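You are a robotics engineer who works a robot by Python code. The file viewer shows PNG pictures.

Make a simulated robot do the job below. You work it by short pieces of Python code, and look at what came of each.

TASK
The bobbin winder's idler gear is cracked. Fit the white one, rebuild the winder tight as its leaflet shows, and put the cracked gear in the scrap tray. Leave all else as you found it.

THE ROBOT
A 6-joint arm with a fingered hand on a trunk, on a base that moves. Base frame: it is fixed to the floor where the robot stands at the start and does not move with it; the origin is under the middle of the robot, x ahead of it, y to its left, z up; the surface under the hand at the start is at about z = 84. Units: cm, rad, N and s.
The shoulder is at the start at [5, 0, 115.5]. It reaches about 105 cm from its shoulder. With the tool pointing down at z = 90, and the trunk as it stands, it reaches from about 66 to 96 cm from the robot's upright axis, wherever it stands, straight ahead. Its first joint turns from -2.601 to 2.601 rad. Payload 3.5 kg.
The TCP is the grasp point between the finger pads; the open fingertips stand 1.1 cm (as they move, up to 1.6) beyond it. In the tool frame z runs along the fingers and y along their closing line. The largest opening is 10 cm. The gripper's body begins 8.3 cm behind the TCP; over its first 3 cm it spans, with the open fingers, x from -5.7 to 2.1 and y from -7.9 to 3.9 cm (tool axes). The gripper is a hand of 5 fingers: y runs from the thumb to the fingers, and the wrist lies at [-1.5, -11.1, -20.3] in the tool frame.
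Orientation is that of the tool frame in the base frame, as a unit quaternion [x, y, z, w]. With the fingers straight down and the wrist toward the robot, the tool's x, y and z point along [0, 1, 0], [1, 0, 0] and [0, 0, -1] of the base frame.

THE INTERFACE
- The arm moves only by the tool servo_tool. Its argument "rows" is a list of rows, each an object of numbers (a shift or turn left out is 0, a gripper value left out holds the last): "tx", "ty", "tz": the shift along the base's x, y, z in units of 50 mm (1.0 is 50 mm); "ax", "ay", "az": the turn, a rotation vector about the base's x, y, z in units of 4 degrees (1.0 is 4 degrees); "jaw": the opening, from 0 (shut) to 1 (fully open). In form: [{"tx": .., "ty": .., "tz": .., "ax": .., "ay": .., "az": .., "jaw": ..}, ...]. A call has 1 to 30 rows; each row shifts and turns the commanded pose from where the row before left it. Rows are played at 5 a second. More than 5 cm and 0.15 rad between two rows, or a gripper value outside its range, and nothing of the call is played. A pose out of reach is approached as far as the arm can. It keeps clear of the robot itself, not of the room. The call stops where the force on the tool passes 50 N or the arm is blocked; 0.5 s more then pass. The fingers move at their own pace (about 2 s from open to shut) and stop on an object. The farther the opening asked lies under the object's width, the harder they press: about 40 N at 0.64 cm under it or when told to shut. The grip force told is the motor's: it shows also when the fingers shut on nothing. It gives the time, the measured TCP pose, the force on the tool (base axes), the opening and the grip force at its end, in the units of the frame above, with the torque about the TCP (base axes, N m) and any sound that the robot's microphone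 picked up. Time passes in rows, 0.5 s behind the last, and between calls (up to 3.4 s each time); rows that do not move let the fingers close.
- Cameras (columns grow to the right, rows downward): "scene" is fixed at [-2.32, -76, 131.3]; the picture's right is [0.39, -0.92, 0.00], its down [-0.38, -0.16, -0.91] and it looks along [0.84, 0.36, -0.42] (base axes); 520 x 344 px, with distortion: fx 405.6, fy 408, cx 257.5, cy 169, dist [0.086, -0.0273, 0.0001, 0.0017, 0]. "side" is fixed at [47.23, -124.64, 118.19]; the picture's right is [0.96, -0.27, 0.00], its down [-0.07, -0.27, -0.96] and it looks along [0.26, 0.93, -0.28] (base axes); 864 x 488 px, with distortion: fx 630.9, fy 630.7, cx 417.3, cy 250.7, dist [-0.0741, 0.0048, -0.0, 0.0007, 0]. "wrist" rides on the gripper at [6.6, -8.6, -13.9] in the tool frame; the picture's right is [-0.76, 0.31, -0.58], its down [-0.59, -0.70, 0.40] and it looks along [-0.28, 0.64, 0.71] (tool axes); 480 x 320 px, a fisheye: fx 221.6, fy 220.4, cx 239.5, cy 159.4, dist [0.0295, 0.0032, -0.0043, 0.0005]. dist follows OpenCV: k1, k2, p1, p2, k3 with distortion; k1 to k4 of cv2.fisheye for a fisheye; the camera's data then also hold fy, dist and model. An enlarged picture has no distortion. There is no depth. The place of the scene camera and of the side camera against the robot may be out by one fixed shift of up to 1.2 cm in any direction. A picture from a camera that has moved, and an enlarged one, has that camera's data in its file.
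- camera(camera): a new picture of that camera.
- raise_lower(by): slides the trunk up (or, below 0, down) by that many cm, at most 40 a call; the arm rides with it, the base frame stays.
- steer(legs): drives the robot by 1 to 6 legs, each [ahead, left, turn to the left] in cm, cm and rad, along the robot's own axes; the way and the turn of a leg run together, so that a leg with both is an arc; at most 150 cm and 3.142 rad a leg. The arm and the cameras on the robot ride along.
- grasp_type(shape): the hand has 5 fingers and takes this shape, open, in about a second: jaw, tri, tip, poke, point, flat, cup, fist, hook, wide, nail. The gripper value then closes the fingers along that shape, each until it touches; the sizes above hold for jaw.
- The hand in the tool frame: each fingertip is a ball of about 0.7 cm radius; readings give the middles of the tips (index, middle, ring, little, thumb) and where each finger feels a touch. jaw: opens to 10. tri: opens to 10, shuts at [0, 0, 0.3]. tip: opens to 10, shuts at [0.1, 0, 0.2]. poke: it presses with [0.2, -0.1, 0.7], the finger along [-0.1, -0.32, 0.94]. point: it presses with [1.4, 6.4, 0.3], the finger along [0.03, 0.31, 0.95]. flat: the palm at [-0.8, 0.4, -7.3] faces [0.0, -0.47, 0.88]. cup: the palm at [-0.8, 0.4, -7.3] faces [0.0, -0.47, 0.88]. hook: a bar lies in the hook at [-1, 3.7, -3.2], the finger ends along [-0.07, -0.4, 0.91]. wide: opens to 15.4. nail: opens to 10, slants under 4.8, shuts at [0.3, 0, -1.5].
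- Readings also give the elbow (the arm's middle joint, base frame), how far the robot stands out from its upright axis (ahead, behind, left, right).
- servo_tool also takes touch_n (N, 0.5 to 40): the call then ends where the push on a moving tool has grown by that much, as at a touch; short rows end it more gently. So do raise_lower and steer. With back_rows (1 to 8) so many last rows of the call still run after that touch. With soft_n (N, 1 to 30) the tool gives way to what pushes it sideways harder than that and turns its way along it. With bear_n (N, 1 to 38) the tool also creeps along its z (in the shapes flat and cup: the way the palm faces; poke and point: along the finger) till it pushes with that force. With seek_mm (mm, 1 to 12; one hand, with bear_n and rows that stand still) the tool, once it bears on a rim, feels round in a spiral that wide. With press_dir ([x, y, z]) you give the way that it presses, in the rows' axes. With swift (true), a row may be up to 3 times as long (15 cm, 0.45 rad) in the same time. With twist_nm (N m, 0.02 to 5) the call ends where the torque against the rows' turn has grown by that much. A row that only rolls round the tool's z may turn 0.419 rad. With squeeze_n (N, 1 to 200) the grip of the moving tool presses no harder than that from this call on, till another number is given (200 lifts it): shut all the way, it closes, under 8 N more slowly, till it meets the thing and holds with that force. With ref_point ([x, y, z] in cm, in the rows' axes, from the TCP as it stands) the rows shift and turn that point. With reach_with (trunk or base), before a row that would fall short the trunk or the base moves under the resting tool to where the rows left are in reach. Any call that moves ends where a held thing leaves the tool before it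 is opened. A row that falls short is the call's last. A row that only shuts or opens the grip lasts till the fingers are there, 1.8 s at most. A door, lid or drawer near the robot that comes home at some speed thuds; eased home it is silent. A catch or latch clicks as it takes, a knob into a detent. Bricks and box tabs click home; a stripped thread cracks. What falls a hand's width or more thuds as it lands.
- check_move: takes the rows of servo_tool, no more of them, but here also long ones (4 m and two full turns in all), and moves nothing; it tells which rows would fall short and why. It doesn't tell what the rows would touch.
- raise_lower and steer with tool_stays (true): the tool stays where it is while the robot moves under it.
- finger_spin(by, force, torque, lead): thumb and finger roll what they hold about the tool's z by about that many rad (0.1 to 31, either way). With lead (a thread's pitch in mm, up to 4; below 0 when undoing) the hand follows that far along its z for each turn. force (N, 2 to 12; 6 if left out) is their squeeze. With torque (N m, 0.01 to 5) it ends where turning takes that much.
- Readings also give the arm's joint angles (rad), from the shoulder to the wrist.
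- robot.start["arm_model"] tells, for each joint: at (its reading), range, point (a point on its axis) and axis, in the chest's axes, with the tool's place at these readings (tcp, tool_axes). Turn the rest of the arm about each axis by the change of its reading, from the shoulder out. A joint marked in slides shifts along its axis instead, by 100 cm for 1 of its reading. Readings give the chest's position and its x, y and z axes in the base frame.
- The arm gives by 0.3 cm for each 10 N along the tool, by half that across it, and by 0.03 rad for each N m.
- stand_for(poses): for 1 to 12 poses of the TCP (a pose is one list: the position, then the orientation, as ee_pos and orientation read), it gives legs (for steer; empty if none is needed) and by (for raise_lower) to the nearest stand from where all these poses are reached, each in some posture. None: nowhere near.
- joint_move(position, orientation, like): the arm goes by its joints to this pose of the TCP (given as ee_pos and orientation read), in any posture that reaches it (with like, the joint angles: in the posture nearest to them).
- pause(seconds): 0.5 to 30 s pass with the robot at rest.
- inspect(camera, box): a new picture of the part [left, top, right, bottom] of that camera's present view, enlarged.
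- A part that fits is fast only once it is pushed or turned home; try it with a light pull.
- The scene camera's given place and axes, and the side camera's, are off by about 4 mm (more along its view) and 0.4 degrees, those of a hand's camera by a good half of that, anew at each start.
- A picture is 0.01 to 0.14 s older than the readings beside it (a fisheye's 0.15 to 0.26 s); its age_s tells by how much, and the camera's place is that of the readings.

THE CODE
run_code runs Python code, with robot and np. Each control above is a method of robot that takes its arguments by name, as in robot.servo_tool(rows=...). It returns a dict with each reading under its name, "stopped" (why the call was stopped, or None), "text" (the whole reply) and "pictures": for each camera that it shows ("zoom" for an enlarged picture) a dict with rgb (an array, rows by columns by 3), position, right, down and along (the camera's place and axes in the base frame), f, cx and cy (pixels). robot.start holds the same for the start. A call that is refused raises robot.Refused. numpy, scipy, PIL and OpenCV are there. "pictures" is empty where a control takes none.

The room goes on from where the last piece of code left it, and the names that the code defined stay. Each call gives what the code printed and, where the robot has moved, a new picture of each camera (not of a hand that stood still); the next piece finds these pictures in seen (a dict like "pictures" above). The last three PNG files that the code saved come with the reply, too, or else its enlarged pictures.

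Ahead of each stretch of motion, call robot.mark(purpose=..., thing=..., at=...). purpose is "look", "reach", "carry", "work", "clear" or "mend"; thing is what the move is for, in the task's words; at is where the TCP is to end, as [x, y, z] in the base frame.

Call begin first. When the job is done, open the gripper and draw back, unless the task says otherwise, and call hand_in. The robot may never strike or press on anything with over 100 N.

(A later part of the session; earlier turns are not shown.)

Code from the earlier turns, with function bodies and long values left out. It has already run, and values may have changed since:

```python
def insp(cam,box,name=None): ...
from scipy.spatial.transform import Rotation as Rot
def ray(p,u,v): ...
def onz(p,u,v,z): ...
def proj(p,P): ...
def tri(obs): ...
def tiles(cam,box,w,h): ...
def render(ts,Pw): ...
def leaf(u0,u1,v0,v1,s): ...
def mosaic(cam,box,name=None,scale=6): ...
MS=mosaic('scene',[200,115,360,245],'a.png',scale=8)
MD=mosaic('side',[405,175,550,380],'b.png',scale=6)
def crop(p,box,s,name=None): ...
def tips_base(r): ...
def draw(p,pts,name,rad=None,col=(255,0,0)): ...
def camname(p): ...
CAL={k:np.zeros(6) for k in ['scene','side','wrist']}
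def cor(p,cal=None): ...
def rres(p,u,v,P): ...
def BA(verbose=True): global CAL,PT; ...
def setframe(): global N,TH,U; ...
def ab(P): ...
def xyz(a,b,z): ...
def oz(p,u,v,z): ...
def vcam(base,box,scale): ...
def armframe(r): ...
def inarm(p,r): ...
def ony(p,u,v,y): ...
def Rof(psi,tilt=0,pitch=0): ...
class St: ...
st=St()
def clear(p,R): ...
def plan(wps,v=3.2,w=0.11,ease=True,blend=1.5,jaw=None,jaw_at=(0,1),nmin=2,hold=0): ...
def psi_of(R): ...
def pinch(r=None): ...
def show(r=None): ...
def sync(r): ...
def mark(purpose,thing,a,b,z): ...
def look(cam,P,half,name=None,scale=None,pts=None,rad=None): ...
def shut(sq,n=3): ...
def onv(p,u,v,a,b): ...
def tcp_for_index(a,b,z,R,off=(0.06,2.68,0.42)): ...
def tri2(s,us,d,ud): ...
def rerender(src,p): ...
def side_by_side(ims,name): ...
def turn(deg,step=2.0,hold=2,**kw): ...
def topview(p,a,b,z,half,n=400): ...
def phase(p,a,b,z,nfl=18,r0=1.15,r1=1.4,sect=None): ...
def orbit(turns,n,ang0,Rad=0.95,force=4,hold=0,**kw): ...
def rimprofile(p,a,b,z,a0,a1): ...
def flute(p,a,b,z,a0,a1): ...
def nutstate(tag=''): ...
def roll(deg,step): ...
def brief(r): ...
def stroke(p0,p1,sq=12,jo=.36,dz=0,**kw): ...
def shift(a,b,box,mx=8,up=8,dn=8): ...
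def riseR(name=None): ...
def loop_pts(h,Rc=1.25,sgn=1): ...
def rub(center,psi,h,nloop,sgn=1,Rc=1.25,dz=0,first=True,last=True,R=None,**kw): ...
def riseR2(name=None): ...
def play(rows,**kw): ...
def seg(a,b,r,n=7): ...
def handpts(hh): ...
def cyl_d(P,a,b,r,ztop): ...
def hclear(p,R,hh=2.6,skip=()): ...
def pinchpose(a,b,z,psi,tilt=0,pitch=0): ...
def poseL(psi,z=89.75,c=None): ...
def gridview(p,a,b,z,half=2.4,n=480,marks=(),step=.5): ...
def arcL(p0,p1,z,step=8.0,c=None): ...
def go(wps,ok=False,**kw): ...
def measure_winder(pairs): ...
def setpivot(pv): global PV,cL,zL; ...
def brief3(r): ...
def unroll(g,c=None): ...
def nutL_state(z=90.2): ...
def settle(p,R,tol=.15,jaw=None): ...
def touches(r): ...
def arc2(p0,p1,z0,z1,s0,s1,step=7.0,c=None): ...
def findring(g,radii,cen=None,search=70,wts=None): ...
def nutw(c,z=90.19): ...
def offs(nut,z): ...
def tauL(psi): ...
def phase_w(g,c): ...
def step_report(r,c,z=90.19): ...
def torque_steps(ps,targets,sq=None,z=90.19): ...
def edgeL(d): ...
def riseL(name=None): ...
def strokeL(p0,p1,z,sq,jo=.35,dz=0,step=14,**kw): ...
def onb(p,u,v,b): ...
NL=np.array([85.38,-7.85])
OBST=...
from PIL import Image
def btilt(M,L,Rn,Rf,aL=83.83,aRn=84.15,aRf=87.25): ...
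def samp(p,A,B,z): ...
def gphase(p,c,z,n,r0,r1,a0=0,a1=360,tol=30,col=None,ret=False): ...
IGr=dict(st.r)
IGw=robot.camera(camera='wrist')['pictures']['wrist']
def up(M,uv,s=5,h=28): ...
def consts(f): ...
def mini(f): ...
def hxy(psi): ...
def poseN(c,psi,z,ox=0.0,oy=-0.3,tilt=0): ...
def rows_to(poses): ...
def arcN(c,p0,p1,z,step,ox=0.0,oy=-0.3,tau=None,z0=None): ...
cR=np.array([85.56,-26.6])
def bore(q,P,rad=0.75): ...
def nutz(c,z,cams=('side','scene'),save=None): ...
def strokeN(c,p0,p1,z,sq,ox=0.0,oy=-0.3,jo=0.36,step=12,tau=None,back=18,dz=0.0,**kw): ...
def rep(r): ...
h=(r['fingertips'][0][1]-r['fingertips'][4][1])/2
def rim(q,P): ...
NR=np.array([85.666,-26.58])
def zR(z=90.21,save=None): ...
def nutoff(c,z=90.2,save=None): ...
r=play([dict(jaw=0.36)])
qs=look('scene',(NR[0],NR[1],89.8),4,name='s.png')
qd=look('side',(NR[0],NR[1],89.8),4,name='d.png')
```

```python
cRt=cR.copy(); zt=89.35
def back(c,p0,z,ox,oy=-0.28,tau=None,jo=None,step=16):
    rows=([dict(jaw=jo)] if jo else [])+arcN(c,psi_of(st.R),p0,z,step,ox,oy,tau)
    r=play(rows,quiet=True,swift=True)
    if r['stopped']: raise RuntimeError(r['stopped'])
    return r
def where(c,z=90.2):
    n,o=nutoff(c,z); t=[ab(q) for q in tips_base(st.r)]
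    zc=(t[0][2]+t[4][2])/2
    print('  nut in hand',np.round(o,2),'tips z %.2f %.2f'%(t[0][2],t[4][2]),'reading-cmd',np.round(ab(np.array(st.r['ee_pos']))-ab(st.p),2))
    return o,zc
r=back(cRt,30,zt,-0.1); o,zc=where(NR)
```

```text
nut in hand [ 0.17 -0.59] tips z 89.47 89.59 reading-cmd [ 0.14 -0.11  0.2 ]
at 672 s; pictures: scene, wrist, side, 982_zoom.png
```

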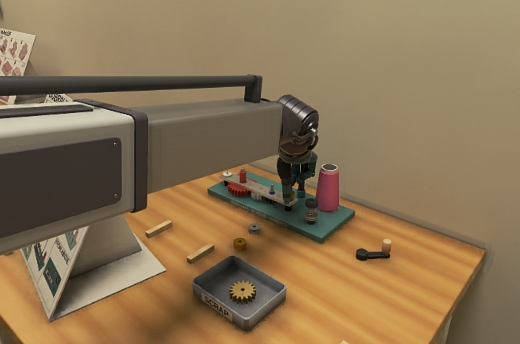

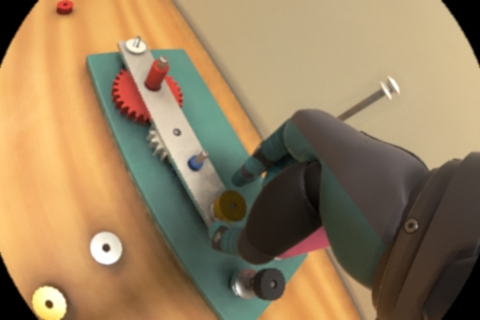

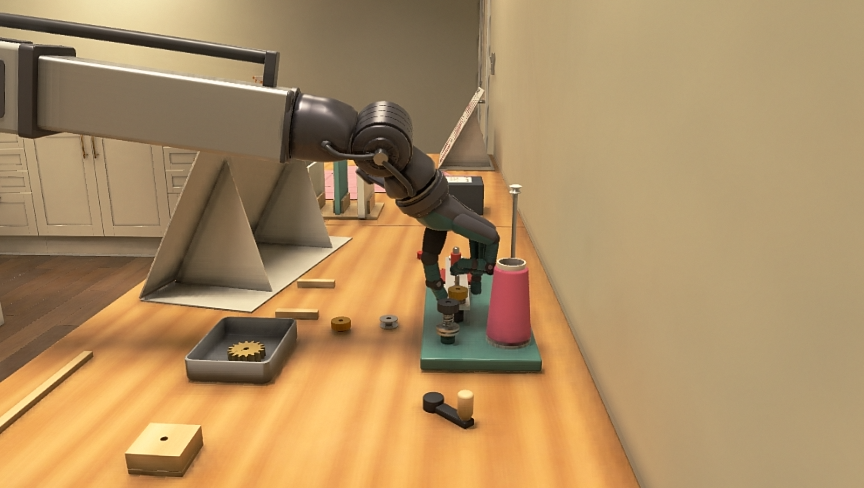

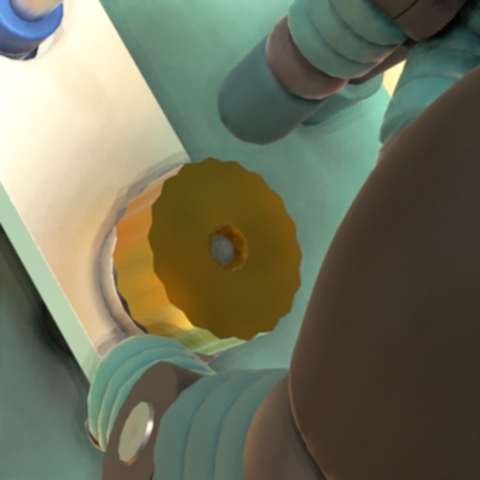

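```python
w=robot.camera(camera='wrist'); print({k:v for k,v in w.items() if k not in('pictures','text')}); print(w['text'])
pw=w['pictures']['wrist']; print({k:v for k,v in pw.items() if k!='rgb'})
print(st.r['ee_pos'],st.r['orientation'])
Rr=Rot.from_quat(st.r['orientation']); print('cam in tool (st.r)',Rr.inv().apply(np.array(pw['position'])-np.array(st.r['ee_pos'])))
print('cam in tool (IG)',Rot.from_quat(IGr['orientation']).inv().apply(np.array(IGw['position'])-np.array(IGr['ee_pos'])))
qs=look('scene',(NR[0],NR[1],89.8),4,name='s.png'); qd=look('side',(NR[0],NR[1],89.8),4,name='d.png')
print(np.round([ab(q) for q in tips_base(st.r)],2)[[0,4]]); mini(cor)
```

```text
{'stopped': None, 'taken': ''}
taken
{'position': array([ 63.12, -47.91, 103.62]), 'right': array([ 0.454, -0.681,  0.575]), 'down': array([-0.568, -0.718, -0.403]), 'along': array([ 0.687, -0.144, -0.712]), 'f': 221.6, 'cx': 239.5, 'cy': 159.4, 'fy': 220.4, 'dist': array([ 0.029,  0.003, -0.004,  0.001]), 'model': 'fisheye', 'age_s': 0.206}
[72.99, -52.49, 89.85] [0.63, 0.776, 0.003, -0.001]
cam in tool (st.r) [  6.584  -8.672 -13.765]
cam in tool (IG) [  6.544  -8.486 -13.761]
[[ 88.06 -25.12  89.47]
 [ 83.7  -27.81  89.59]]
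cal COPY TO_BOOL POP_JUMP_IF_TRUE to L1 CAL -> cal p . get|self 'corrected' CALL TO_BOOL POP_JUMP_IF_FALSE to L2 p RETURN_VALUE cal camname p CALL BINARY_SUBSCR -> c np . array|self p 'right' BINARY_SUBSCR p 'down' BINARY_SUBSCR p 'along' BINARY_SUBSCR BUILD_LIST float CALL . T -> M dict p CALL ->_ q, M Rot . from_rotvec|self c 3 None BINARY_SLICE CALL . as_matrix|self CALL op @ -> M2 np . array|self p 'position' BINARY_SUBSCR CALL _ M, c None 3 BINARY_SLICE op @ op + q 'position' STORE_SUBSCR M2 . T UNPACK_SEQUENCE q 'right' STORE_SUBSCR q 'down' STORE_SUBSCR q 'along' STORE_SUBSCR True q 'corrected' STORE_SUBSCR q RETURN_VALUE
at 672 s; pictures: s.png, d.png
```

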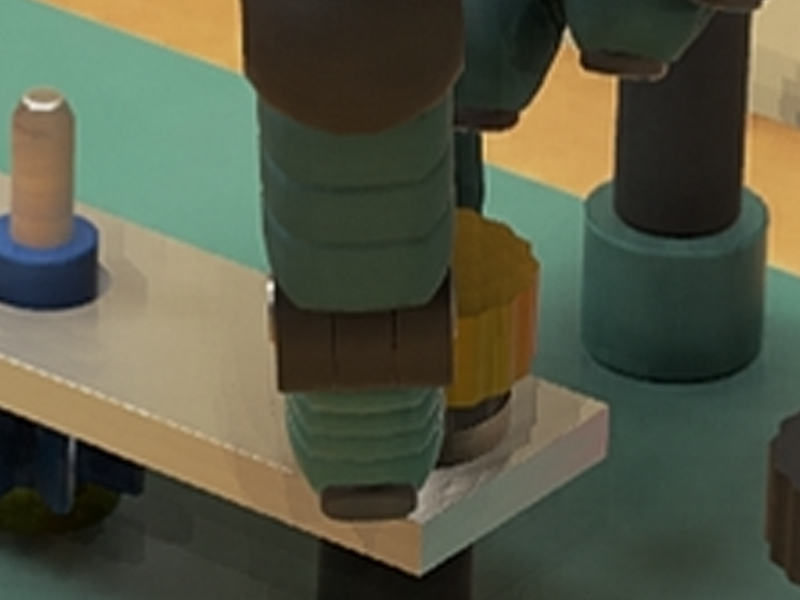

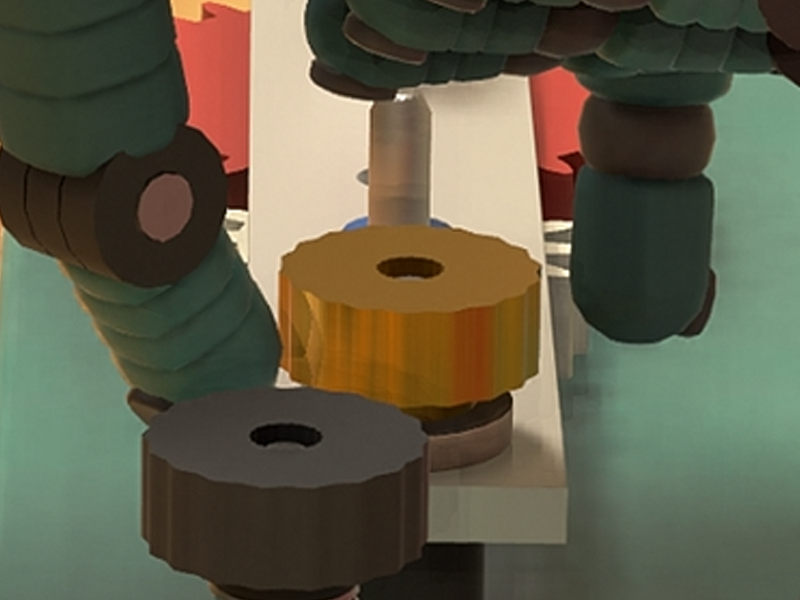

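```python
th=tri2(qs,(366,414),qd,(201,340)); print('thumb',th)
# index: side ray + scene column
best=None
for v in range(120,260,2):
    P,e=tri2(qs,(414,v),qd,(641,274))
    if best is None or e[0]<best[1]: best=(P,e[0],v)
print('index',best)
m=(th[0]+best[0])/2; X,Y=hxy(30.3); print('mid',m,'nut in hand',(NR-m[:2])@X,(NR-m[:2])@Y, 'tips mid in tool',(np.array(st.r['fingertips'][0])+st.r['fingertips'][4])/2)
```

```text
thumb (array([ 83.583, -27.683,  89.779]), [0.03, 0.03])
index (array([ 88.053, -24.889,  89.591]), 0.0, 184)
mid [ 85.818 -26.286  89.685] nut in hand -0.17687670564916344 -0.27955636575622983 tips mid in tool [ 0.045 -0.01   0.32 ]
at 672 s; pictures: none, as the robot has not moved
```

```python
def tight(c,p0,p1,z,sq,ox,oy=-0.28,step=7.5,tau=None,tw=0.34,jo=0.35):
    rows=[dict(jaw=0.0)]+arcN(c,p0,p1,z,step,ox,oy,tau)
    r=play(rows,squeeze_n=sq,twist_nm=tw,quiet=True); rep(r)
    r2=play([dict(jaw=jo)],quiet=True)
    return r
r=tight(cRt,30,-15,zt,20,0.0); print(zR(save='t.png'))
print(ab(np.array(st.r['ee_pos']))-ab(st.p))
```

```text
t 674 psi -15 Tz 0.01 F(hand) [-1.7 -3.2  1.3] grip 20 idx [0.85, 1.36, 0.29] th [-0.4, -1.81, 0.25] z 89.77 
(90.22, 90.212)
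[-0.037 -0.304  0.678]
at 677 s; pictures: scene, wrist, side, t.png
```

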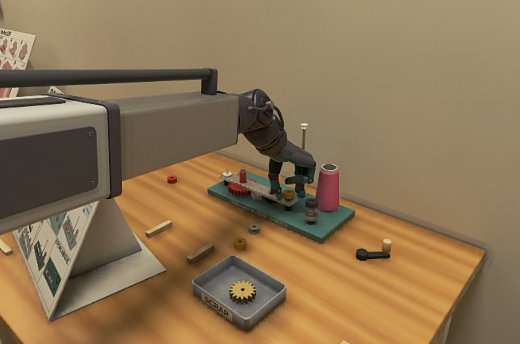

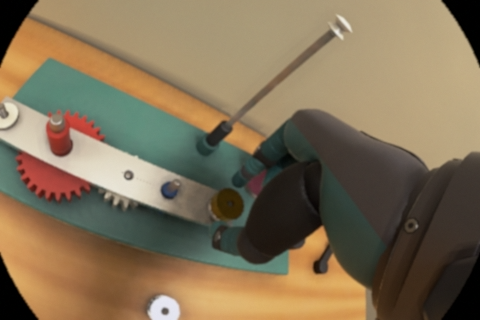

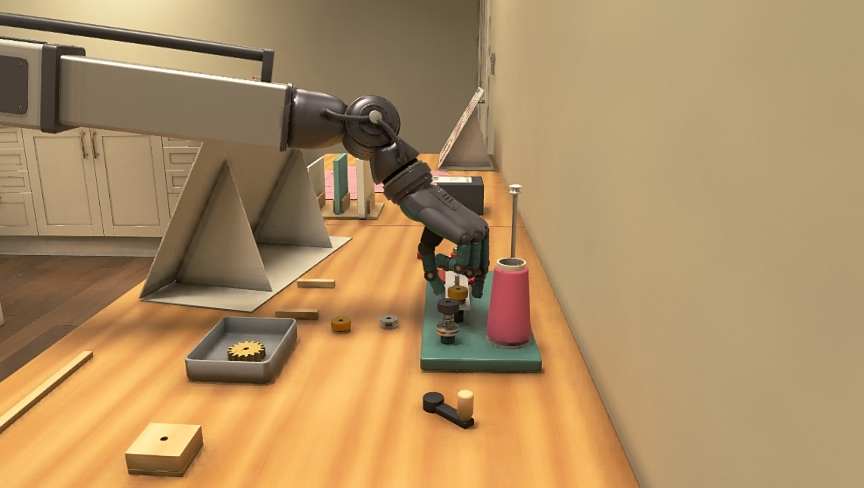

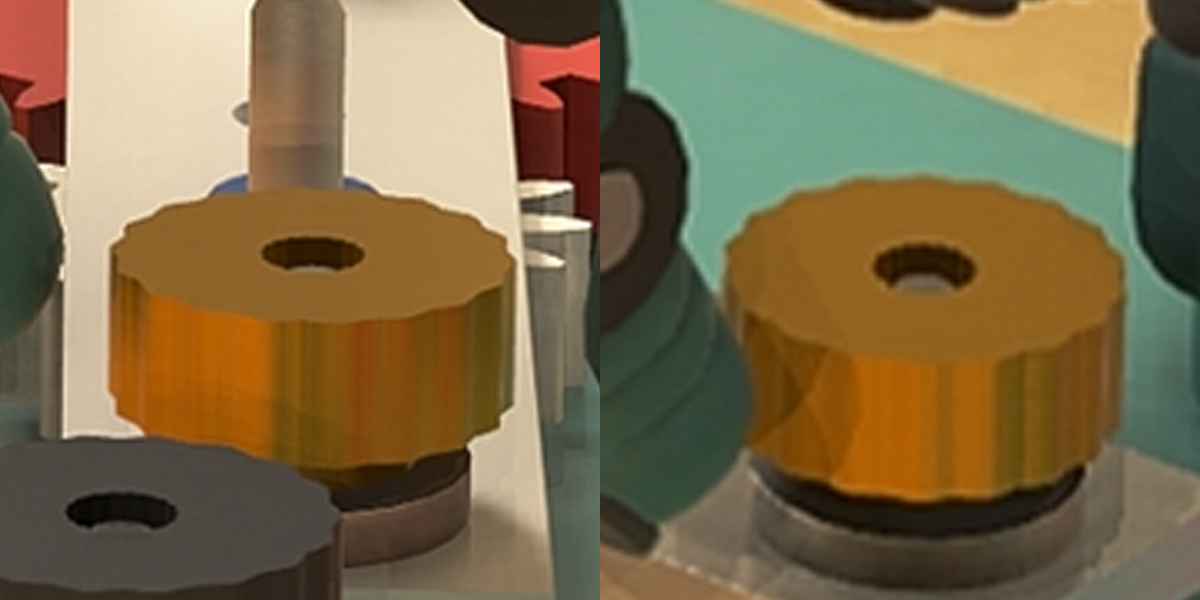

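```python
def steps(c,p0,targets,z,sq,ox,oy=-0.28,tau=None,gain=0.03,jaw=0.0,tmax=0.36,step=6,closeit=True):
    log=[]
    if closeit:
        r=play([dict(jaw=jaw),dict(tx=0.0),dict(tx=0.0)],squeeze_n=sq,quiet=True); rep(r)
    p=p0
    for q in targets:
        r=play(arcN(c,p,q,z,step,ox,oy,tau)+[dict(tx=0.0)]*2,quiet=True); rep(r); p=q
        f=Rof(psi_of(st.R)).inv().apply(r.get('mean force',r['force'])); log.append((q,r['wrist_torque'][2],f,r['fingertips']))
        if r['stopped'] or np.hypot(f[0],f[1])>9 or r['wrist_torque'][2]>tmax: print('halt'); break
        ox-=np.clip(gain*f[0],-0.15,0.15)
    print('ox',round(ox,2))
    return log
r=back(cRt,45,zt,0.0)
L1=steps(cRt,45,[33,21,9,-3,-15,-27],zt,8,0.05)
r=play([dict(jaw=0.35)],quiet=True); print(zR(save='t.png'))
```

```text
t 682 psi 45 Tz -0.02 F(hand) [-0.1 -0.  -0.1] grip 6 idx [0.06, 1.41, 0.27] th [0.02, -2.15, 0.35] z 89.82 
t 683 psi 33 Tz 0.09 F(hand) [ 0.8  1.2 -0.2] grip 8 idx [0.14, 1.29, 0.24] th [-0.17, -2.13, 0.29] z 89.79 
t 684 psi 22 Tz 0.11 F(hand) [ 2.3  4.7 -0. ] grip 8 idx [0.14, 1.29, 0.24] th [-0.17, -2.13, 0.29] z 89.79 
t 685 psi 10 Tz 0.11 F(hand) [2.5 4.7 0.2] grip 7 idx [0.11, 1.41, 0.3] th [0.14, -1.94, 0.28] z 89.71 
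t 687 psi -2 Tz 0.07 F(hand) [2.9 2.  0.5] grip 8 idx [0.17, 1.19, 0.28] th [0.48, -1.97, 0.16] z 89.76 
t 687 psi -15 Tz 0.11 F(hand) [6.6 1.8 0.2] grip 8 idx [0.17, 1.19, 0.28] th [0.21, -1.85, 0.23] z 89.75 
t 689 psi -27 Tz 0.14 F(hand) [8.  1.4 0. ] grip 8 idx [0.19, 1.23, 0.26] th [0.13, -1.91, 0.21] z 89.86 
ox -0.51
(90.212, 90.209)
at 692 s; pictures: scene, wrist, side, t.png
```

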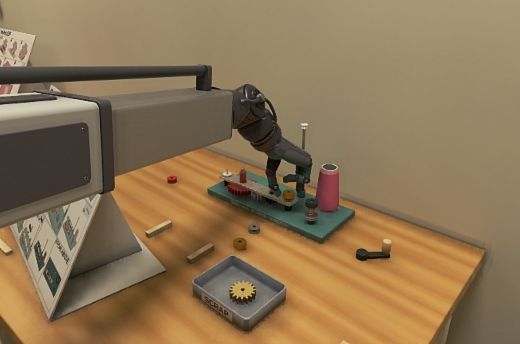

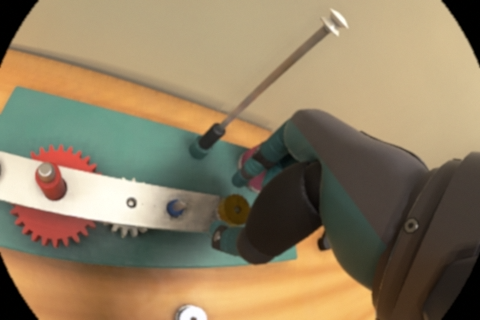

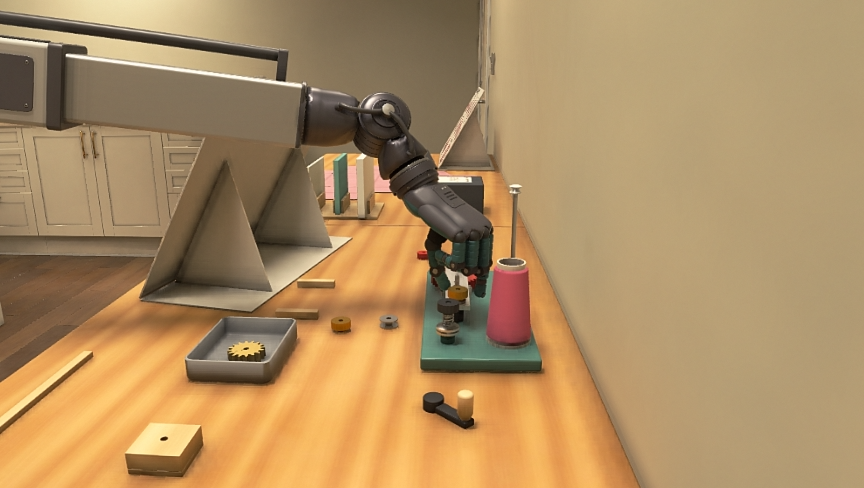

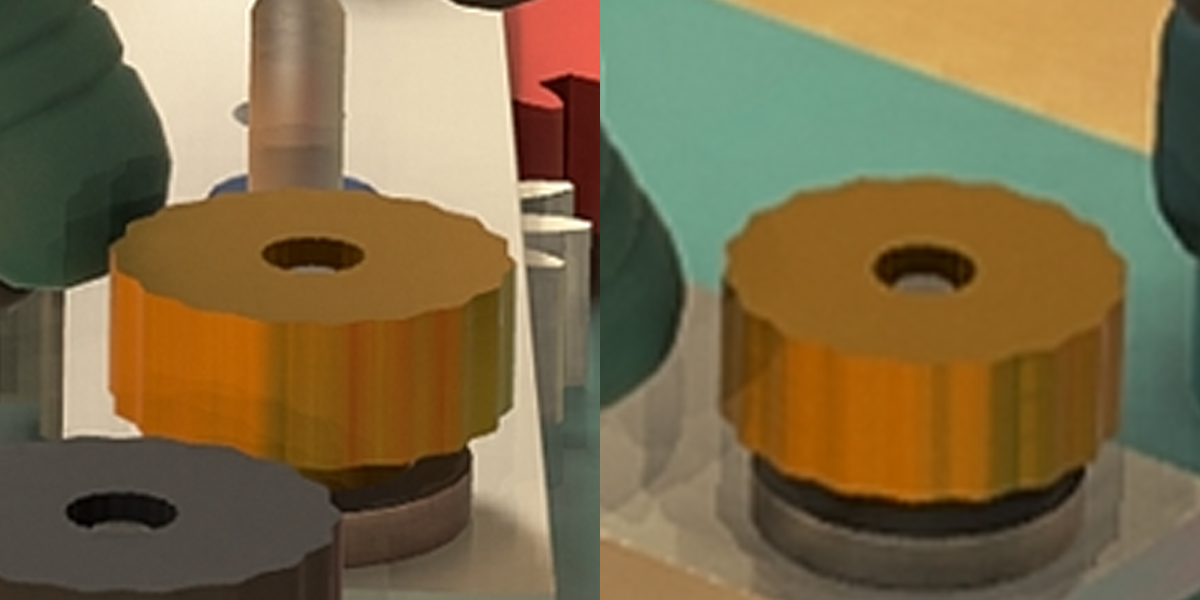

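```python
mini(clear); print(); mini(handpts); print(); mini(hclear); print()
print(robot.start['arm_model'])
for k in ('SH','LC','LEAF','CORNER','WR'): 
    if k in globals(): print(k,globals()[k])
s=robot.camera(camera='scene')['pictures']['scene']; d=robot.camera(camera='side')['pictures']['side']
print('leaflet pts')
for nm,us,ud in [('front bottom corner',(52,319),(141,298)),('base rear corner',(165,270),(256,308))]:
    print(nm,tri2(s,us,d,ud))
```

```text
st . r -> r np . array|self r 'chest axes' BINARY_SUBSCR CALL . T -> Cx np . array|self r 'chest position' BINARY_SUBSCR CALL Cx BUILD_LIST (5.06, -0.1, 0.03) LIST_EXTEND op @ op + -> S _ p, R . apply|self BUILD_LIST (-1.52, -11.11, -20.29) LIST_EXTEND CALL op + -> Wc np . linalg . norm|self _ Wc, S op - CALL ->_ L, Wc S op - L op / -> X np . cross|self ZU X CALL ->_ Y, Y np . linalg . norm|self Y CALL op /= -> Y np . cross|self _ X, Y CALL -> Z LEAF S op - np . array|self _ X, Y Z BUILD_LIST CALL . T op @ -> q np . where|self q None None BUILD_SLICE 0 BUILD_TUPLE BINARY_SUBSCR 37 COMPARE_OP < 4.5 3.7 CALL -> hw np . where|self q None None BUILD_SLICE 0 BUILD_TUPLE BINARY_SUBSCR 37 COMPARE_OP < 5.2 4.0 CALL -> hh np . sqrt|self np . maximum|self np . abs|self q None None BUILD_SLICE 1 BUILD_TUPLE BINARY_SUBSCR CALL hw op - 0 CALL 2 op ** np . maximum|self np . abs|self q None None BUILD_SLICE 2 BUILD_TUPLE BINARY_SUBSCR CALL hh op - 0 CALL 2 op ** op + np . maximum|self q None None BUILD_SLICE 0 BUILD_TUPLE BINARY_SUBSCR L op - 0 CALL 2 op ** op + CALL -> d np . linalg . norm|self LEAF Wc op - 1 ('axis',) CALL_KW 6.5 op - -> d2 min d . min|self CALL d2 . min|self CALL CALL L BUILD_TUPLE RETURN_VALUE

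seg (-1.0, 3.2, -3.4) (-0.8, -1.2, -3.1) 0.85 CALL seg (-2.8, 2.4, -3.7) (-2.35, -1.65, -4.1) 0.85 CALL op + seg (-4.4, 1.3, -4.3) (-3.3, -1.55, -4.85) 0.85 CALL op + seg 0 hh UNARY_NEGATIVE 0.3 BUILD_TUPLE 0 hh UNARY_NEGATIVE 0.85 op - -1.5 BUILD_TUPLE 0.85 4 CALL op + seg 0.25 hh UNARY_NEGATIVE 0.85 op - -1.5 BUILD_TUPLE -0.25 hh UNARY_NEGATIVE 0.85 op - -1.5 BUILD_TUPLE 0.85 3 CALL op + seg 0 hh UNARY_NEGATIVE 0.85 op - -1.5 BUILD_TUPLE (0, -4.2, -4.5) 0.95 5 CALL op + seg 0 hh 0.4 BUILD_TUPLE 0 hh 0.6 op + -3 BUILD_TUPLE 0.75 5 CALL op + RETURN_VALUE

(99, '') -> best handpts hh CALL GET_ITER FOR_ITER to L8 UNPACK_SEQUENCE ->_-> q, rad _ p, R . apply|self q CALL op + -> P OBST . items|self CALL GET_ITER FOR_ITER to L7 UNPACK_SEQUENCE ->_-> k, cs _ k, skip CONTAINS_OP POP_JUMP_IF_FALSE to L3 JUMP_BACKWARD to L2 cs GET_ITER FOR_ITER to L6 -> c cyl_d P BUILD_LIST c LIST_EXTEND CALL_INTRINSIC_1 INTRINSIC_LIST_TO_TUPLE CALL_FUNCTION_EX rad op - -> d _ d, best 0 BINARY_SUBSCR COMPARE_OP bool(<) POP_JUMP_IF_TRUE to L5 JUMP_BACKWARD to L4 round float d CALL 2 CALL k BUILD_TUPLE -> best JUMP_BACKWARD to L4 END_FOR JUMP_BACKWARD to L2 END_FOR JUMP_BACKWARD to L1 END_FOR best RETURN_VALUE

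{'at': [-0.14626, 1.90869, 0.0, 0.13579, -0.09198, -1.2692, 0.14434], 'range': [[-2.56563, 2.56563], [0.66323, 2.40855], [0.0, 0.0], [0.0, 0.33161], [-2.86234, 2.86234], [-2.00713, 2.00713], [-3.00197, 3.00197]], 'point': [[5.06, -0.09, -12.97], [5.06, -0.1, 0.03], [38.67, 4.84, 11.95], [53.22, 6.98, 17.1], [53.22, 6.98, 17.1], [62.56, 8.35, 20.41], [66.47, 8.35, 15.22]], 'axis': [[-0.0006, 0.0008, -1.0], [0.1457, -0.9893, -0.0009], [0.0, 0.0, 0.0], [0.9336, 0.1372, 0.3311], [0.9336, 0.1372, 0.3311], [0.115, -0.9897, 0.0857], [0.6014, 0.0007, -0.7989]], 'slides': [False, False, False, True, False, False, False], 'tcp': [73.67, 9.87, 0.12], 'tool_axes': [[-0.0001, 1.0, 0.0008], [1.0, 0.0001, -0.0005], [-0.0005, 0.0008, -1.0]]}
LEAF [[ 42.822 -36.441 110.55 ]
 [ 43.551 -35.169 110.55 ]
 [ 44.28  -33.898 110.55 ]
 [ 45.01  -32.626 110.55 ]
 [ 45.739 -31.354 110.55 ]
 [ 46.469 -30.082 110.55 ]
 [ 47.198 -28.81  110.55 ]
 [ 47.927 -27.539 110.55 ]
 [ 48.657 -26.267 110.55 ]
 [ 49.386 -24.995 110.55 ]
 [ 50.116 -23.723 110.55 ]
 [ 50.845 -22.451 110.55 ]
 [ 51.574 -21.179 110.55 ]
 [ 52.304 -19.908 110.55 ]
 [ 53.033 -18.636 110.55 ]
 [ 53.763 -17.364 110.55 ]
 [ 54.492 -16.092 110.55 ]
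 [ 55.221 -14.82  110.55 ]
 [ 55.951 -13.548 110.55 ]
 [ 56.68  -12.277 110.55 ]
 [ 57.41  -11.005 110.55 ]
 [ 58.139  -9.733 110.55 ]
 [ 58.868  -8.461 110.55 ]
 [ 59.598  -7.189 110.55 ]
 [ 60.327  -5.918 110.55 ]
 [ 61.057  -4.646 110.55 ]
 [ 61.786  -3.374 110.55 ]
 [ 62.515  -2.102 110.55 ]
 [ 63.245  -0.83  110.55 ]
 [ 63.974   0.442 110.55 ]
 [ 42.822 -36.441 110.55 ]
 [ 42.152 -36.038 109.168]
 [ 41.482 -35.636 107.787]
 [ 40.812 -35.233 106.405]
 [ 40.143 -34.83  105.024]
 [ 39.473 -34.427 103.642]
 [ 38.803 -34.025 102.261]
 [ 38.133 -33.622 100.879]
 [ 37.464 -33.219  99.497]
 [ 36.794 -32.816  98.116]
 [ 36.124 -32.413  96.734]
 [ 35.454 -32.011  95.353]
 [ 34.785 -31.608  93.971]
 [ 34.115 -31.205  92.589]
 [ 33.445 -30.802  91.208]
 [ 32.776 -30.4    89.826]
 [ 32.106 -29.997  88.445]
 [ 31.436 -29.594  87.063]
 [ 30.766 -29.191  85.682]
 [ 30.097 -28.788  84.3  ]]
leaflet pts
front bottom corner (array([ 37.965, -17.704,  84.528]), [0.02, 0.02])
base rear corner (array([ 56.601, -20.574,  84.194]), [0.36, 0.36])
at 692 s; pictures: none, as the robot has not moved
```

```python
def wristang(p,R):
    r=st.r; Cx=np.array(r['chest axes']).T; S=np.array(r['chest position'])+Cx@[5.06,-0.1,0.03]
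    W=p+R.apply([-1.52,-11.11,-20.29]); X=(W-S)/np.linalg.norm(W-S); A=R.apply([0.0007,0.6014,0.7989])
    return np.degrees(np.arccos(X@A)),ab(W)
def extra():
    P=[]
    P+=[((6.6,-8.6,-13.9),2.6),((3.5,-9,-16),2.2),((0,-5.2,-5.5),1.3),((0.3,-5.5,-8.3),1.9),((0.3,-6,-11),2.0),((0.6,2.8,-4.0),0.95),((1.0,2.8,-7.5),1.2),((0.5,0,-10),1.8),((0.5,-3,-11),1.8)]
    return [(np.array(q),r_) for q,r_ in P]
def hclear2(p,R,hh=2.5,skip=(),obs=None):
    best=(99,''); low=99
    for q,rad in list(handpts(hh))+extra():
        P=p+R.apply(q); 
        for k,cs in (obs or OBST).items():
            if k in skip: continue
            for c_ in cs:
                d=cyl_d(P,*c_)-rad
                if d<best[0]: best=(round(float(d),2),k,tuple(np.round(q,1)))
        low=min(low,P[2]-rad)
    return best,round(low,1)
OBST['nutR']=[(85.666,-26.58,1.3,90.2)]
for nm,c_,sk,psis in (('R',NR,('studR','nutR'),range(30,125,10)),('L',NL,('studL',),range(80,175,10))):
    for tl in (-45,-55):
        print(nm,'tilt',tl)
        for ps in psis:
            p,R=poseN(c_,ps,89.7,0,-0.28,tl); cc,L=clear(p,R); wa,W=wristang(p,R)
            print('  psi',ps,'leaf %.1f L %.1f wrist %.0f'%(cc,L,wa),np.round(W,1),hclear2(p,R,skip=sk))
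```

```text
R tilt -45
  psi 30 leaf 1.2 L 68.5 wrist 35 [ 69.5 -20.3 105.3] ((0.95, 'spindle', (np.float64(0.6), np.float64(2.8), np.float64(-4.0))), np.float64(88.9))
  psi 40 leaf 3.1 L 66.9 wrist 27 [ 68.7 -23.2 105.3] ((0.83, 'spindle', (np.float64(0.6), np.float64(2.8), np.float64(-4.0))), np.float64(88.9))
  psi 50 leaf 5.3 L 65.8 wrist 21 [ 68.4 -26.2 105.3] ((0.6, 'spindle', (np.float64(0.0), np.float64(3.0), np.float64(-2.2))), np.float64(88.9))
  psi 60 leaf 7.6 L 65.4 wrist 21 [ 68.6 -29.2 105.3] ((0.38, 'spindle', (np.float64(0.0), np.float64(3.0), np.float64(-2.2))), np.float64(88.9))
  psi 70 leaf 9.9 L 65.6 wrist 26 [ 69.3 -32.1 105.3] ((0.35, 'spindle', (np.float64(0.0), np.float64(2.8), np.float64(-1.3))), np.float64(88.9))
  psi 80 leaf 12.0 L 66.4 wrist 35 [ 70.5 -34.9 105.3] ((0.5, 'spindle', (np.float64(0.0), np.float64(2.8), np.float64(-1.3))), np.float64(88.9))
  psi 90 leaf 14.0 L 67.9 wrist 44 [ 72.2 -37.4 105.3] ((0.74, 'spindle', (np.float64(0.0), np.float64(2.6), np.float64(-0.4))), np.float64(88.9))
  psi 100 leaf 15.5 L 69.8 wrist 54 [ 74.3 -39.6 105.3] ((0.89, 'spindle', (np.float64(0.0), np.float64(2.5), np.float64(0.4))), np.float64(88.9))
  psi 110 leaf 16.7 L 72.1 wrist 64 [ 76.7 -41.4 105.3] ((0.75, 'tens', (np.float64(0.0), np.float64(-3.8), np.float64(-3.0))), np.float64(88.9))
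  psi 120 leaf 17.6 L 74.8 wrist 73 [ 79.4 -42.7 105.3] ((0.78, 'tens', (np.float64(0.0), np.float64(-3.8), np.float64(-3.0))), np.float64(88.9))
R tilt -55
  psi 30 leaf 0.0 L 68.7 wrist 37 [ 68.3 -18.1 102.8] ((0.29, 'spindle', (np.float64(0.6), np.float64(2.8), np.float64(-4.0))), np.float64(88.9))
  psi 40 leaf 1.3 L 66.6 wrist 26 [ 67.1 -21.3 102.8] ((0.19, 'spindle', (np.float64(0.6), np.float64(2.8), np.float64(-4.0))), np.float64(88.9))
  psi 50 leaf 3.7 L 65.1 wrist 16 [ 66.4 -24.6 102.8] ((0.18, 'spindle', (np.float64(0.0), np.float64(3.0), np.float64(-2.2))), np.float64(88.9))
  psi 60 leaf 6.3 L 64.3 wrist 10 [ 66.4 -28.  102.8] ((0.04, 'spindle', (np.float64(0.0), np.float64(3.0), np.float64(-2.2))), np.float64(88.9))
  psi 70 leaf 8.9 L 64.2 wrist 16 [ 66.9 -31.3 102.8] ((0.26, 'spindle', (np.float64(0.0), np.float64(2.8), np.float64(-1.3))), np.float64(88.9))
  psi 80 leaf 11.5 L 64.8 wrist 26 [ 68.  -34.5 102.8] ((0.52, 'spindle', (np.float64(0.0), np.float64(2.8), np.float64(-1.3))), np.float64(88.9))
  psi 90 leaf 13.8 L 66.1 wrist 38 [ 69.7 -37.4 102.8] ((0.77, 'spindle', (np.float64(0.0), np.float64(2.6), np.float64(-0.4))), np.float64(88.9))
  psi 100 leaf 15.8 L 68.1 wrist 49 [ 71.8 -40.  102.8] ((0.79, 'tens', (np.float64(0.0), np.float64(-3.8), np.float64(-3.0))), np.float64(88.9))
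  psi 110 leaf 17.3 L 70.5 wrist 60 [ 74.3 -42.2 102.8] ((0.4, 'tens', (np.float64(0.0), np.float64(-3.8), np.float64(-3.0))), np.float64(88.9))
  psi 120 leaf 18.4 L 73.3 wrist 70 [ 77.2 -44.  102.8] ((0.22, 'tens', (np.float64(0.0), np.float64(-4.0), np.float64(-3.8))), np.float64(88.9))
L tilt -45
  psi 80 leaf 0.0 L 70.5 wrist 25 [ 70.2 -16.2 105.3] ((1.43, 'stub', (np.float64(-0.2), np.float64(-3.4), np.float64(-1.5))), np.float64(88.9))
  psi 90 leaf 0.6 L 71.2 wrist 33 [ 71.9 -18.7 105.3] ((0.94, 'stub', (np.float64(0.0), np.float64(-3.4), np.float64(-1.5))), np.float64(88.9))
  psi 100 leaf 2.6 L 72.4 wrist 42 [ 74.  -20.9 105.3] ((0.52, 'stub', (np.float64(0.0), np.float64(-3.4), np.float64(-1.5))), np.float64(88.9))
  psi 110 leaf 4.2 L 74.2 wrist 52 [ 76.4 -22.6 105.3] ((0.15, 'stub', (np.float64(0.0), np.float64(-3.6), np.float64(-2.2))), np.float64(88.9))
  psi 120 leaf 5.5 L 76.5 wrist 61 [ 79.1 -24.  105.3] ((-0.27, 'stub', (np.float64(0.0), np.float64(-3.8), np.float64(-3.0))), np.float64(88.9))
  psi 130 leaf 6.5 L 79.1 wrist 71 [ 82.  -24.8 105.3] ((-0.36, 'stub', (np.float64(0.0), np.float64(-4.0), np.float64(-3.8))), np.float64(88.9))
  psi 140 leaf 7.1 L 81.9 wrist 80 [ 85.  -25.2 105.3] ((-0.08, 'stub', (np.float64(0.0), np.float64(-4.0), np.float64(-3.8))), np.float64(88.9))
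  psi 150 leaf 7.3 L 84.8 wrist 88 [ 88.  -25.  105.3] ((0.6, 'stub', (np.float64(0.0), np.float64(-4.0), np.float64(-3.8))), np.float64(88.9))
  psi 160 leaf 7.2 L 87.8 wrist 96 [ 90.9 -24.2 105.3] ((1.19, 'mast', (np.float64(3.5), np.float64(-9.0), np.float64(-16.0))), np.float64(88.9))
  psi 170 leaf 6.9 L 90.7 wrist 104 [ 93.7 -23.  105.3] ((-1.19, 'mast', (np.float64(6.6), np.float64(-8.6), np.float64(-13.9))), np.float64(88.9))
L tilt -55
  psi 80 leaf 0.0 L 69.1 wrist 15 [ 67.7 -15.7 102.8] ((1.51, 'stub', (np.float64(0.0), np.float64(-2.8), np.float64(-0.3))), np.float64(88.9))
  psi 90 leaf 0.0 L 69.5 wrist 24 [ 69.4 -18.7 102.8] ((1.05, 'stub', (np.float64(0.0), np.float64(-3.4), np.float64(-1.5))), np.float64(88.9))
  psi 100 leaf 2.3 L 70.7 wrist 35 [ 71.5 -21.3 102.8] ((0.58, 'stub', (np.float64(0.0), np.float64(-3.4), np.float64(-1.5))), np.float64(88.9))
  psi 110 leaf 4.4 L 72.4 wrist 46 [ 74.  -23.5 102.8] ((0.09, 'stub', (np.float64(0.0), np.float64(-3.6), np.float64(-2.2))), np.float64(88.9))
  psi 120 leaf 6.0 L 74.8 wrist 57 [ 76.9 -25.2 102.8] ((-0.27, 'stub', (np.float64(0.0), np.float64(-3.8), np.float64(-3.0))), np.float64(88.9))
  psi 130 leaf 7.2 L 77.5 wrist 67 [ 80.1 -26.4 102.8] ((-0.92, 'stub', (np.float64(0.0), np.float64(-4.0), np.float64(-3.8))), np.float64(88.9))
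  psi 140 leaf 8.0 L 80.5 wrist 77 [ 83.4 -27.1 102.8] ((-0.73, 'stub', (np.float64(0.0), np.float64(-4.0), np.float64(-3.8))), np.float64(88.9))
  psi 150 leaf 8.4 L 83.7 wrist 86 [ 86.8 -27.1 102.8] ((-0.35, 'nutR', (np.float64(6.6), np.float64(-8.6), np.float64(-13.9))), np.float64(88.9))
  psi 160 leaf 8.5 L 87.0 wrist 95 [ 90.1 -26.6 102.8] ((0.02, 'nutR', (np.float64(6.6), np.float64(-8.6), np.float64(-13.9))), np.float64(88.9))
  psi 170 leaf 8.2 L 90.3 wrist 103 [ 93.3 -25.5 102.8] ((-1.38, 'mast', (np.float64(6.6), np.float64(-8.6), np.float64(-13.9))), np.float64(88.9))
at 692 s; pictures: none, as the robot has not moved
```

```python
tauT=lambda ps: float(np.interp(ps,[25,45,60,80,100],[0,-12,-27,-42,-50]))
for ps in range(25,110,10):
    p,R=poseN(NR,ps,89.72,0,-0.2,tauT(ps)); print(ps,np.round(clear(p,R),1),round(wristang(p,R)[0]),hclear2(p,R,skip=('studR','nutR'))[0][:2],hclear2(p,R,skip=('studR','nutR'))[1])
rows=arcN(cRt,psi_of(st.R),100,zt+0.05,8,0,-0.2,tauT); print(len(rows),max(np.linalg.norm([r_['ax'],r_['ay'],r_['az']])*4 for r_ in rows))
n0=len(rows)
poses=[poseN(cRt,ps,zt+0.05,0,-0.2,tauT(ps)) for ps in np.linspace(-27,100,17)[1:]]+[poseN(cRt,ps,zt+0.05,0,-0.2,-50) for ps in (90,80,70,60)]
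print(robot.check_move(rows=rows_to(poses))['text'])
```

```text
25 [10.9 71.5] 46 (0.87, 'cone') 88.9
35 [10.7 71.4] 46 (1.49, 'cone') 88.9
45 [10.7 71.1] 46 (2.04, 'spindle') 88.9
55 [10.2 69.6] 41 (1.3, 'spindle') 88.9
65 [10.5 68.2] 38 (0.74, 'spindle') 88.9
75 [11.6 67.3] 37 (0.53, 'spindle') 88.9
85 [13.1 67.3] 40 (0.73, 'spindle') 88.9
95 [14.9 68.2] 47 (0.91, 'spindle') 88.9
105 [16.5 70. ] 56 (0.63, 'tens') 88.9
16 11.167104579125622
every row is in reach
fingertips at the last pose, as now bent (base frame): [[74.7, -50.8, 89.6], [70.5, -51.6, 92.6], [70.3, -52.2, 94.3], [70.4, -52.1, 95.5], [70.8, -54.1, 89.6]]
at 692 s; pictures: scene, wrist, side
```

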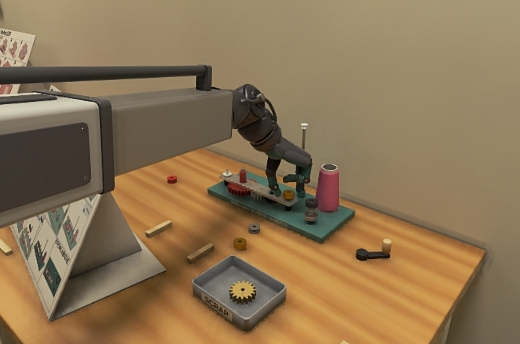

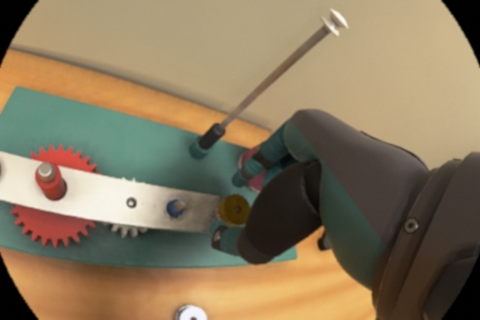

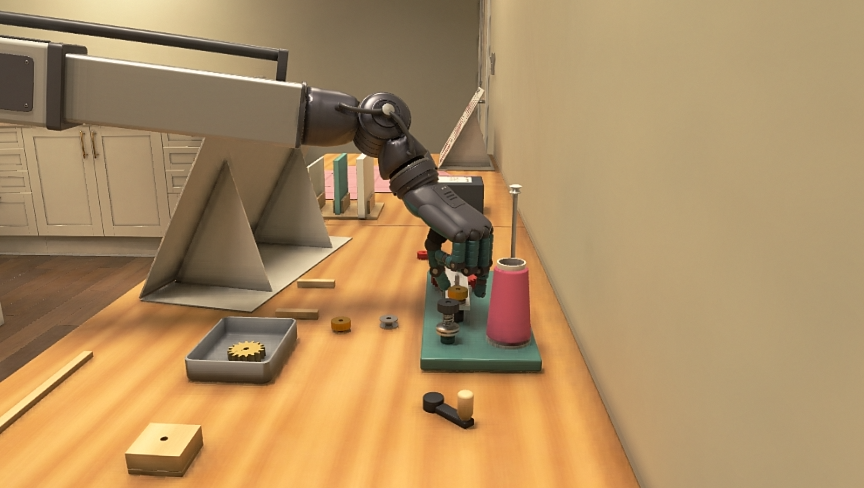

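```python
mark('reach','brass thumb nut (right)',85.6,-26.4,89.9)
pss=list(np.linspace(psi_of(st.R),25,8)[1:])+list(np.linspace(25,100,17)[1:])
zz=np.interp(pss,[-27,40,85,100],[zt,zt+0.35,zt+0.35,zt+0.1])
rows=rows_to([poseN(cRt,ps,z_,0,-0.15,tauT(ps)) for ps,z_ in zip(pss,zz)])
r=play(rows+[dict(tx=0.0)],touch_n=6)
qs=look('scene',(NR[0],NR[1],89.8),4.5,name='s.png'); qd=look('side',(NR[0],NR[1],89.8),4.5,name='d.png')
print(r['joint angles'] if 'joint angles' in r else r['text']); o,zc=where(NR); print(nutoff(NR,save='t.png'))
print(np.round([ab(q) for q in tips_base(st.r)],2)[[0,4]])
```

```text
t 697.6 tcp [ 85.287 -26.658  89.76 ] cmd [ 85.28  -26.505  89.652] psi 100.2 F [0.253 0.19  0.5  ] T [0.019 0.038 0.   ] gap 3.37 grip 0.1 chest z 121.72
   idx [ 85.155 -24.233  89.487] thumb [ 85.919 -29.156  89.455] mid [ 85.537 -26.695  89.471] clear 15.9 L 68.9
   > joints allow a turn about the tool's z of: [1.396, -1.222]
   > stops so far: 1
[-0.044, 1.312, 0.0, 0.211, 1.075, -0.899, -2.574]
  nut in hand [-0.04 -0.66] tips z 89.49 89.46 reading-cmd [ 0.01 -0.15  0.11]
(array([ 85.683, -27.268]), array([-0.053, -0.67 ]))
[[ 85.16 -24.23  89.49]
 [ 85.92 -29.16  89.46]]
at 698 s; pictures: scene, wrist, side, s.png, d.png, t.png
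```

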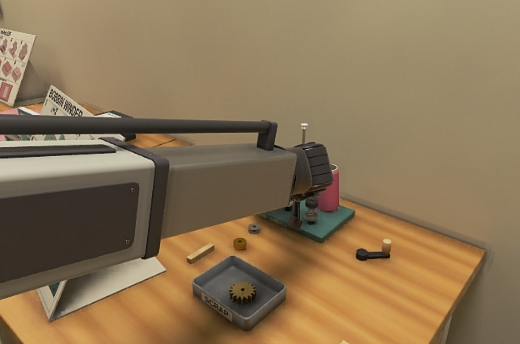

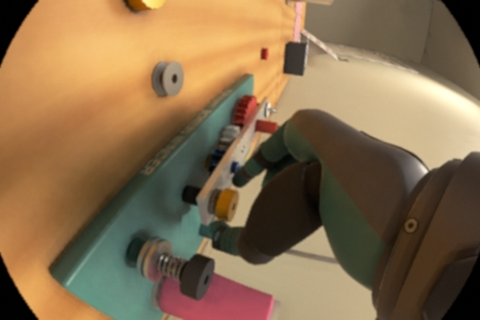

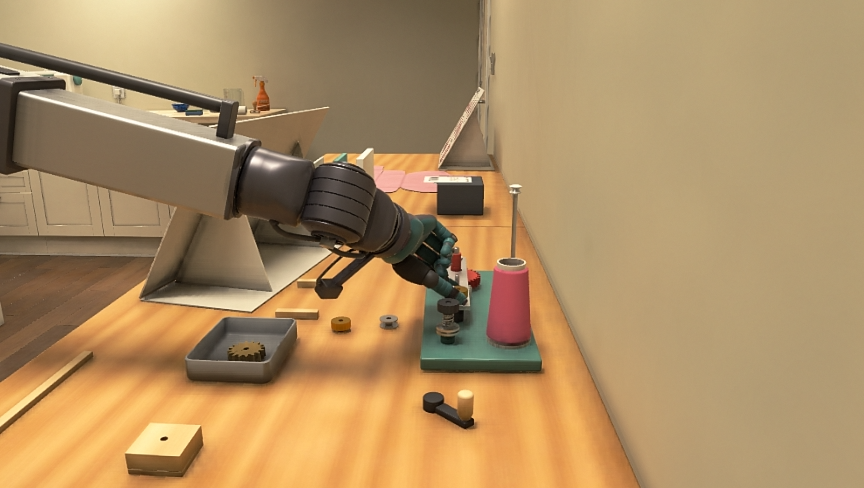

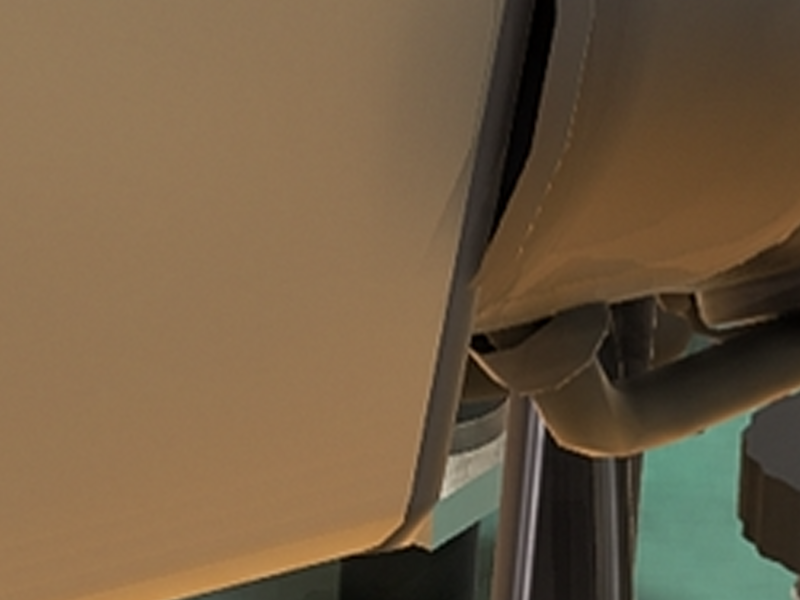

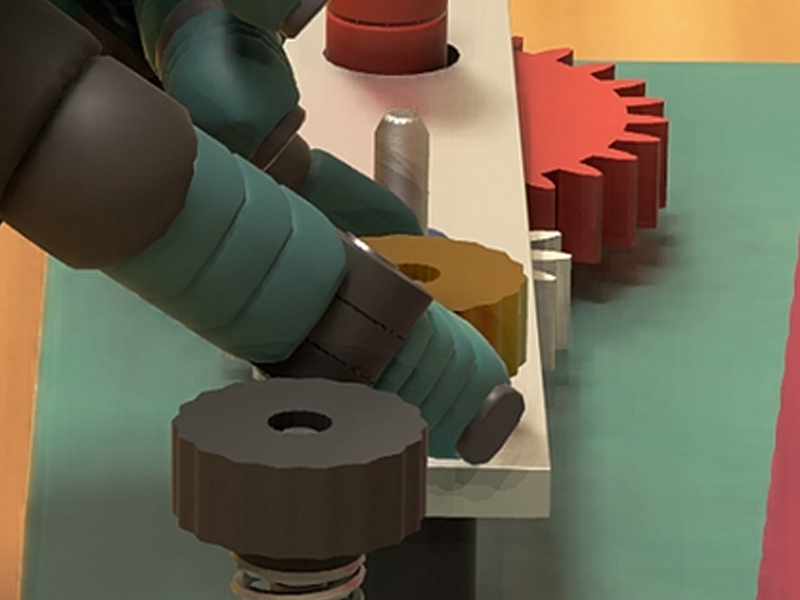

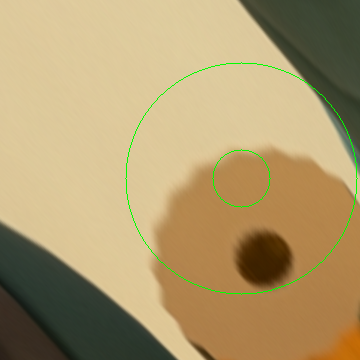

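```python
print('thumb by side',onb(qd,447,392,-29.1))
qw=look('wrist',(NR[0],NR[1],89.7),4.5,name='w.png')
print(np.round(proj(cor(qw),xyz(*NR,90.2))[:2]),[np.round(proj(cor(qw),q)[:2]) for q in tips_base(st.r)[[0,4]]],ab(np.array(qw['position'])),qw['rgb'].shape)
print(CAL['wrist'] if 'wrist' in CAL else CAL.keys())
```

```text
thumb by side [ 86.062 -29.1    89.736]
[269. 233.] [array([273., 131.]), array([185., 335.])] [ 72.292 -37.714  93.95 ] (480, 480, 3)
[-0.051 -0.038 -0.119  0.007  0.003 -0.001]
at 698 s; pictures: w.png
```

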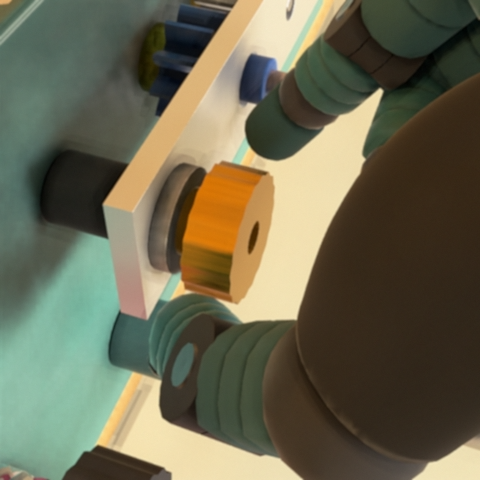

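```python
def rep(r):
    f=r.get('mean force',r['force']); X,Y=hxy(st_psi()); fa=np.array([np.dot(f,N),np.dot(f,U)])
    print('t %.0f psi %.0f Tz %.2f F(X,Y,z) %.1f %.1f %.1f grip %.0f idx %s th %s z %.2f %s'%(r['time'],psi_of(Rot.from_quat(r['orientation'])),r['wrist_torque'][2],fa@X,fa@Y,f[2],r['grip_force'],r['fingertips'][0],r['fingertips'][4],r['ee_pos'][2],r['stopped'] or ''))
    return fa@X,fa@Y,f[2]
def st_psi(): return psi_of(st.R)
def lean(c,p0,targets,z,sq,tilt,ox=0.0,oy=-0.15,tmax=0.34,fmax=9,step=4,jo=0.35):
    tau=tilt if callable(tilt) else (lambda ps:tilt)
    p=p0; first=True; T=0
    for q in targets:
        rows=([dict(jaw=0.0)] if first else [])+arcN(c,p,q,z,step,ox,oy,tau); first=False
        r=play(rows,quiet=True,squeeze_n=sq); f=rep(r); p=q; T=r['wrist_torque'][2]
        if r['stopped'] or np.hypot(f[0],f[1])>fmax or T>tmax or r['fingertips'][0][0]>0.7: print('  halt'); break
    r=play([dict(jaw=jo)],quiet=True)
    return p,T
mark('work','brass thumb nut (right)',85.3,-26.5,89.7)
zl=zt+0.1
print(lean(cRt,100,[90,80,70],zl,22,-50))
qd=look('side',(NR[0],NR[1],89.8),2.6,name='d.png'); print(rim(qd,(*NR,90.2)))
```

```text
t 701 psi 91 Tz 0.15 F(X,Y,z) 0.6 1.3 0.2 grip 22 idx [0.21, 1.2, 0.19] th [-0.06, -1.94, 0.25] z 89.80 
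t 702 psi 80 Tz 0.22 F(X,Y,z) 0.5 4.3 -0.3 grip 22 idx [0.19, 1.37, 0.26] th [-0.06, -1.94, 0.25] z 89.76 
t 703 psi 71 Tz 0.21 F(X,Y,z) -1.1 4.4 -0.3 grip 22 idx [0.19, 1.37, 0.26] th [-0.06, -1.94, 0.25] z 89.99 
(70, 0.21)
90.201
at 706 s; pictures: scene, wrist, side, d.png
```

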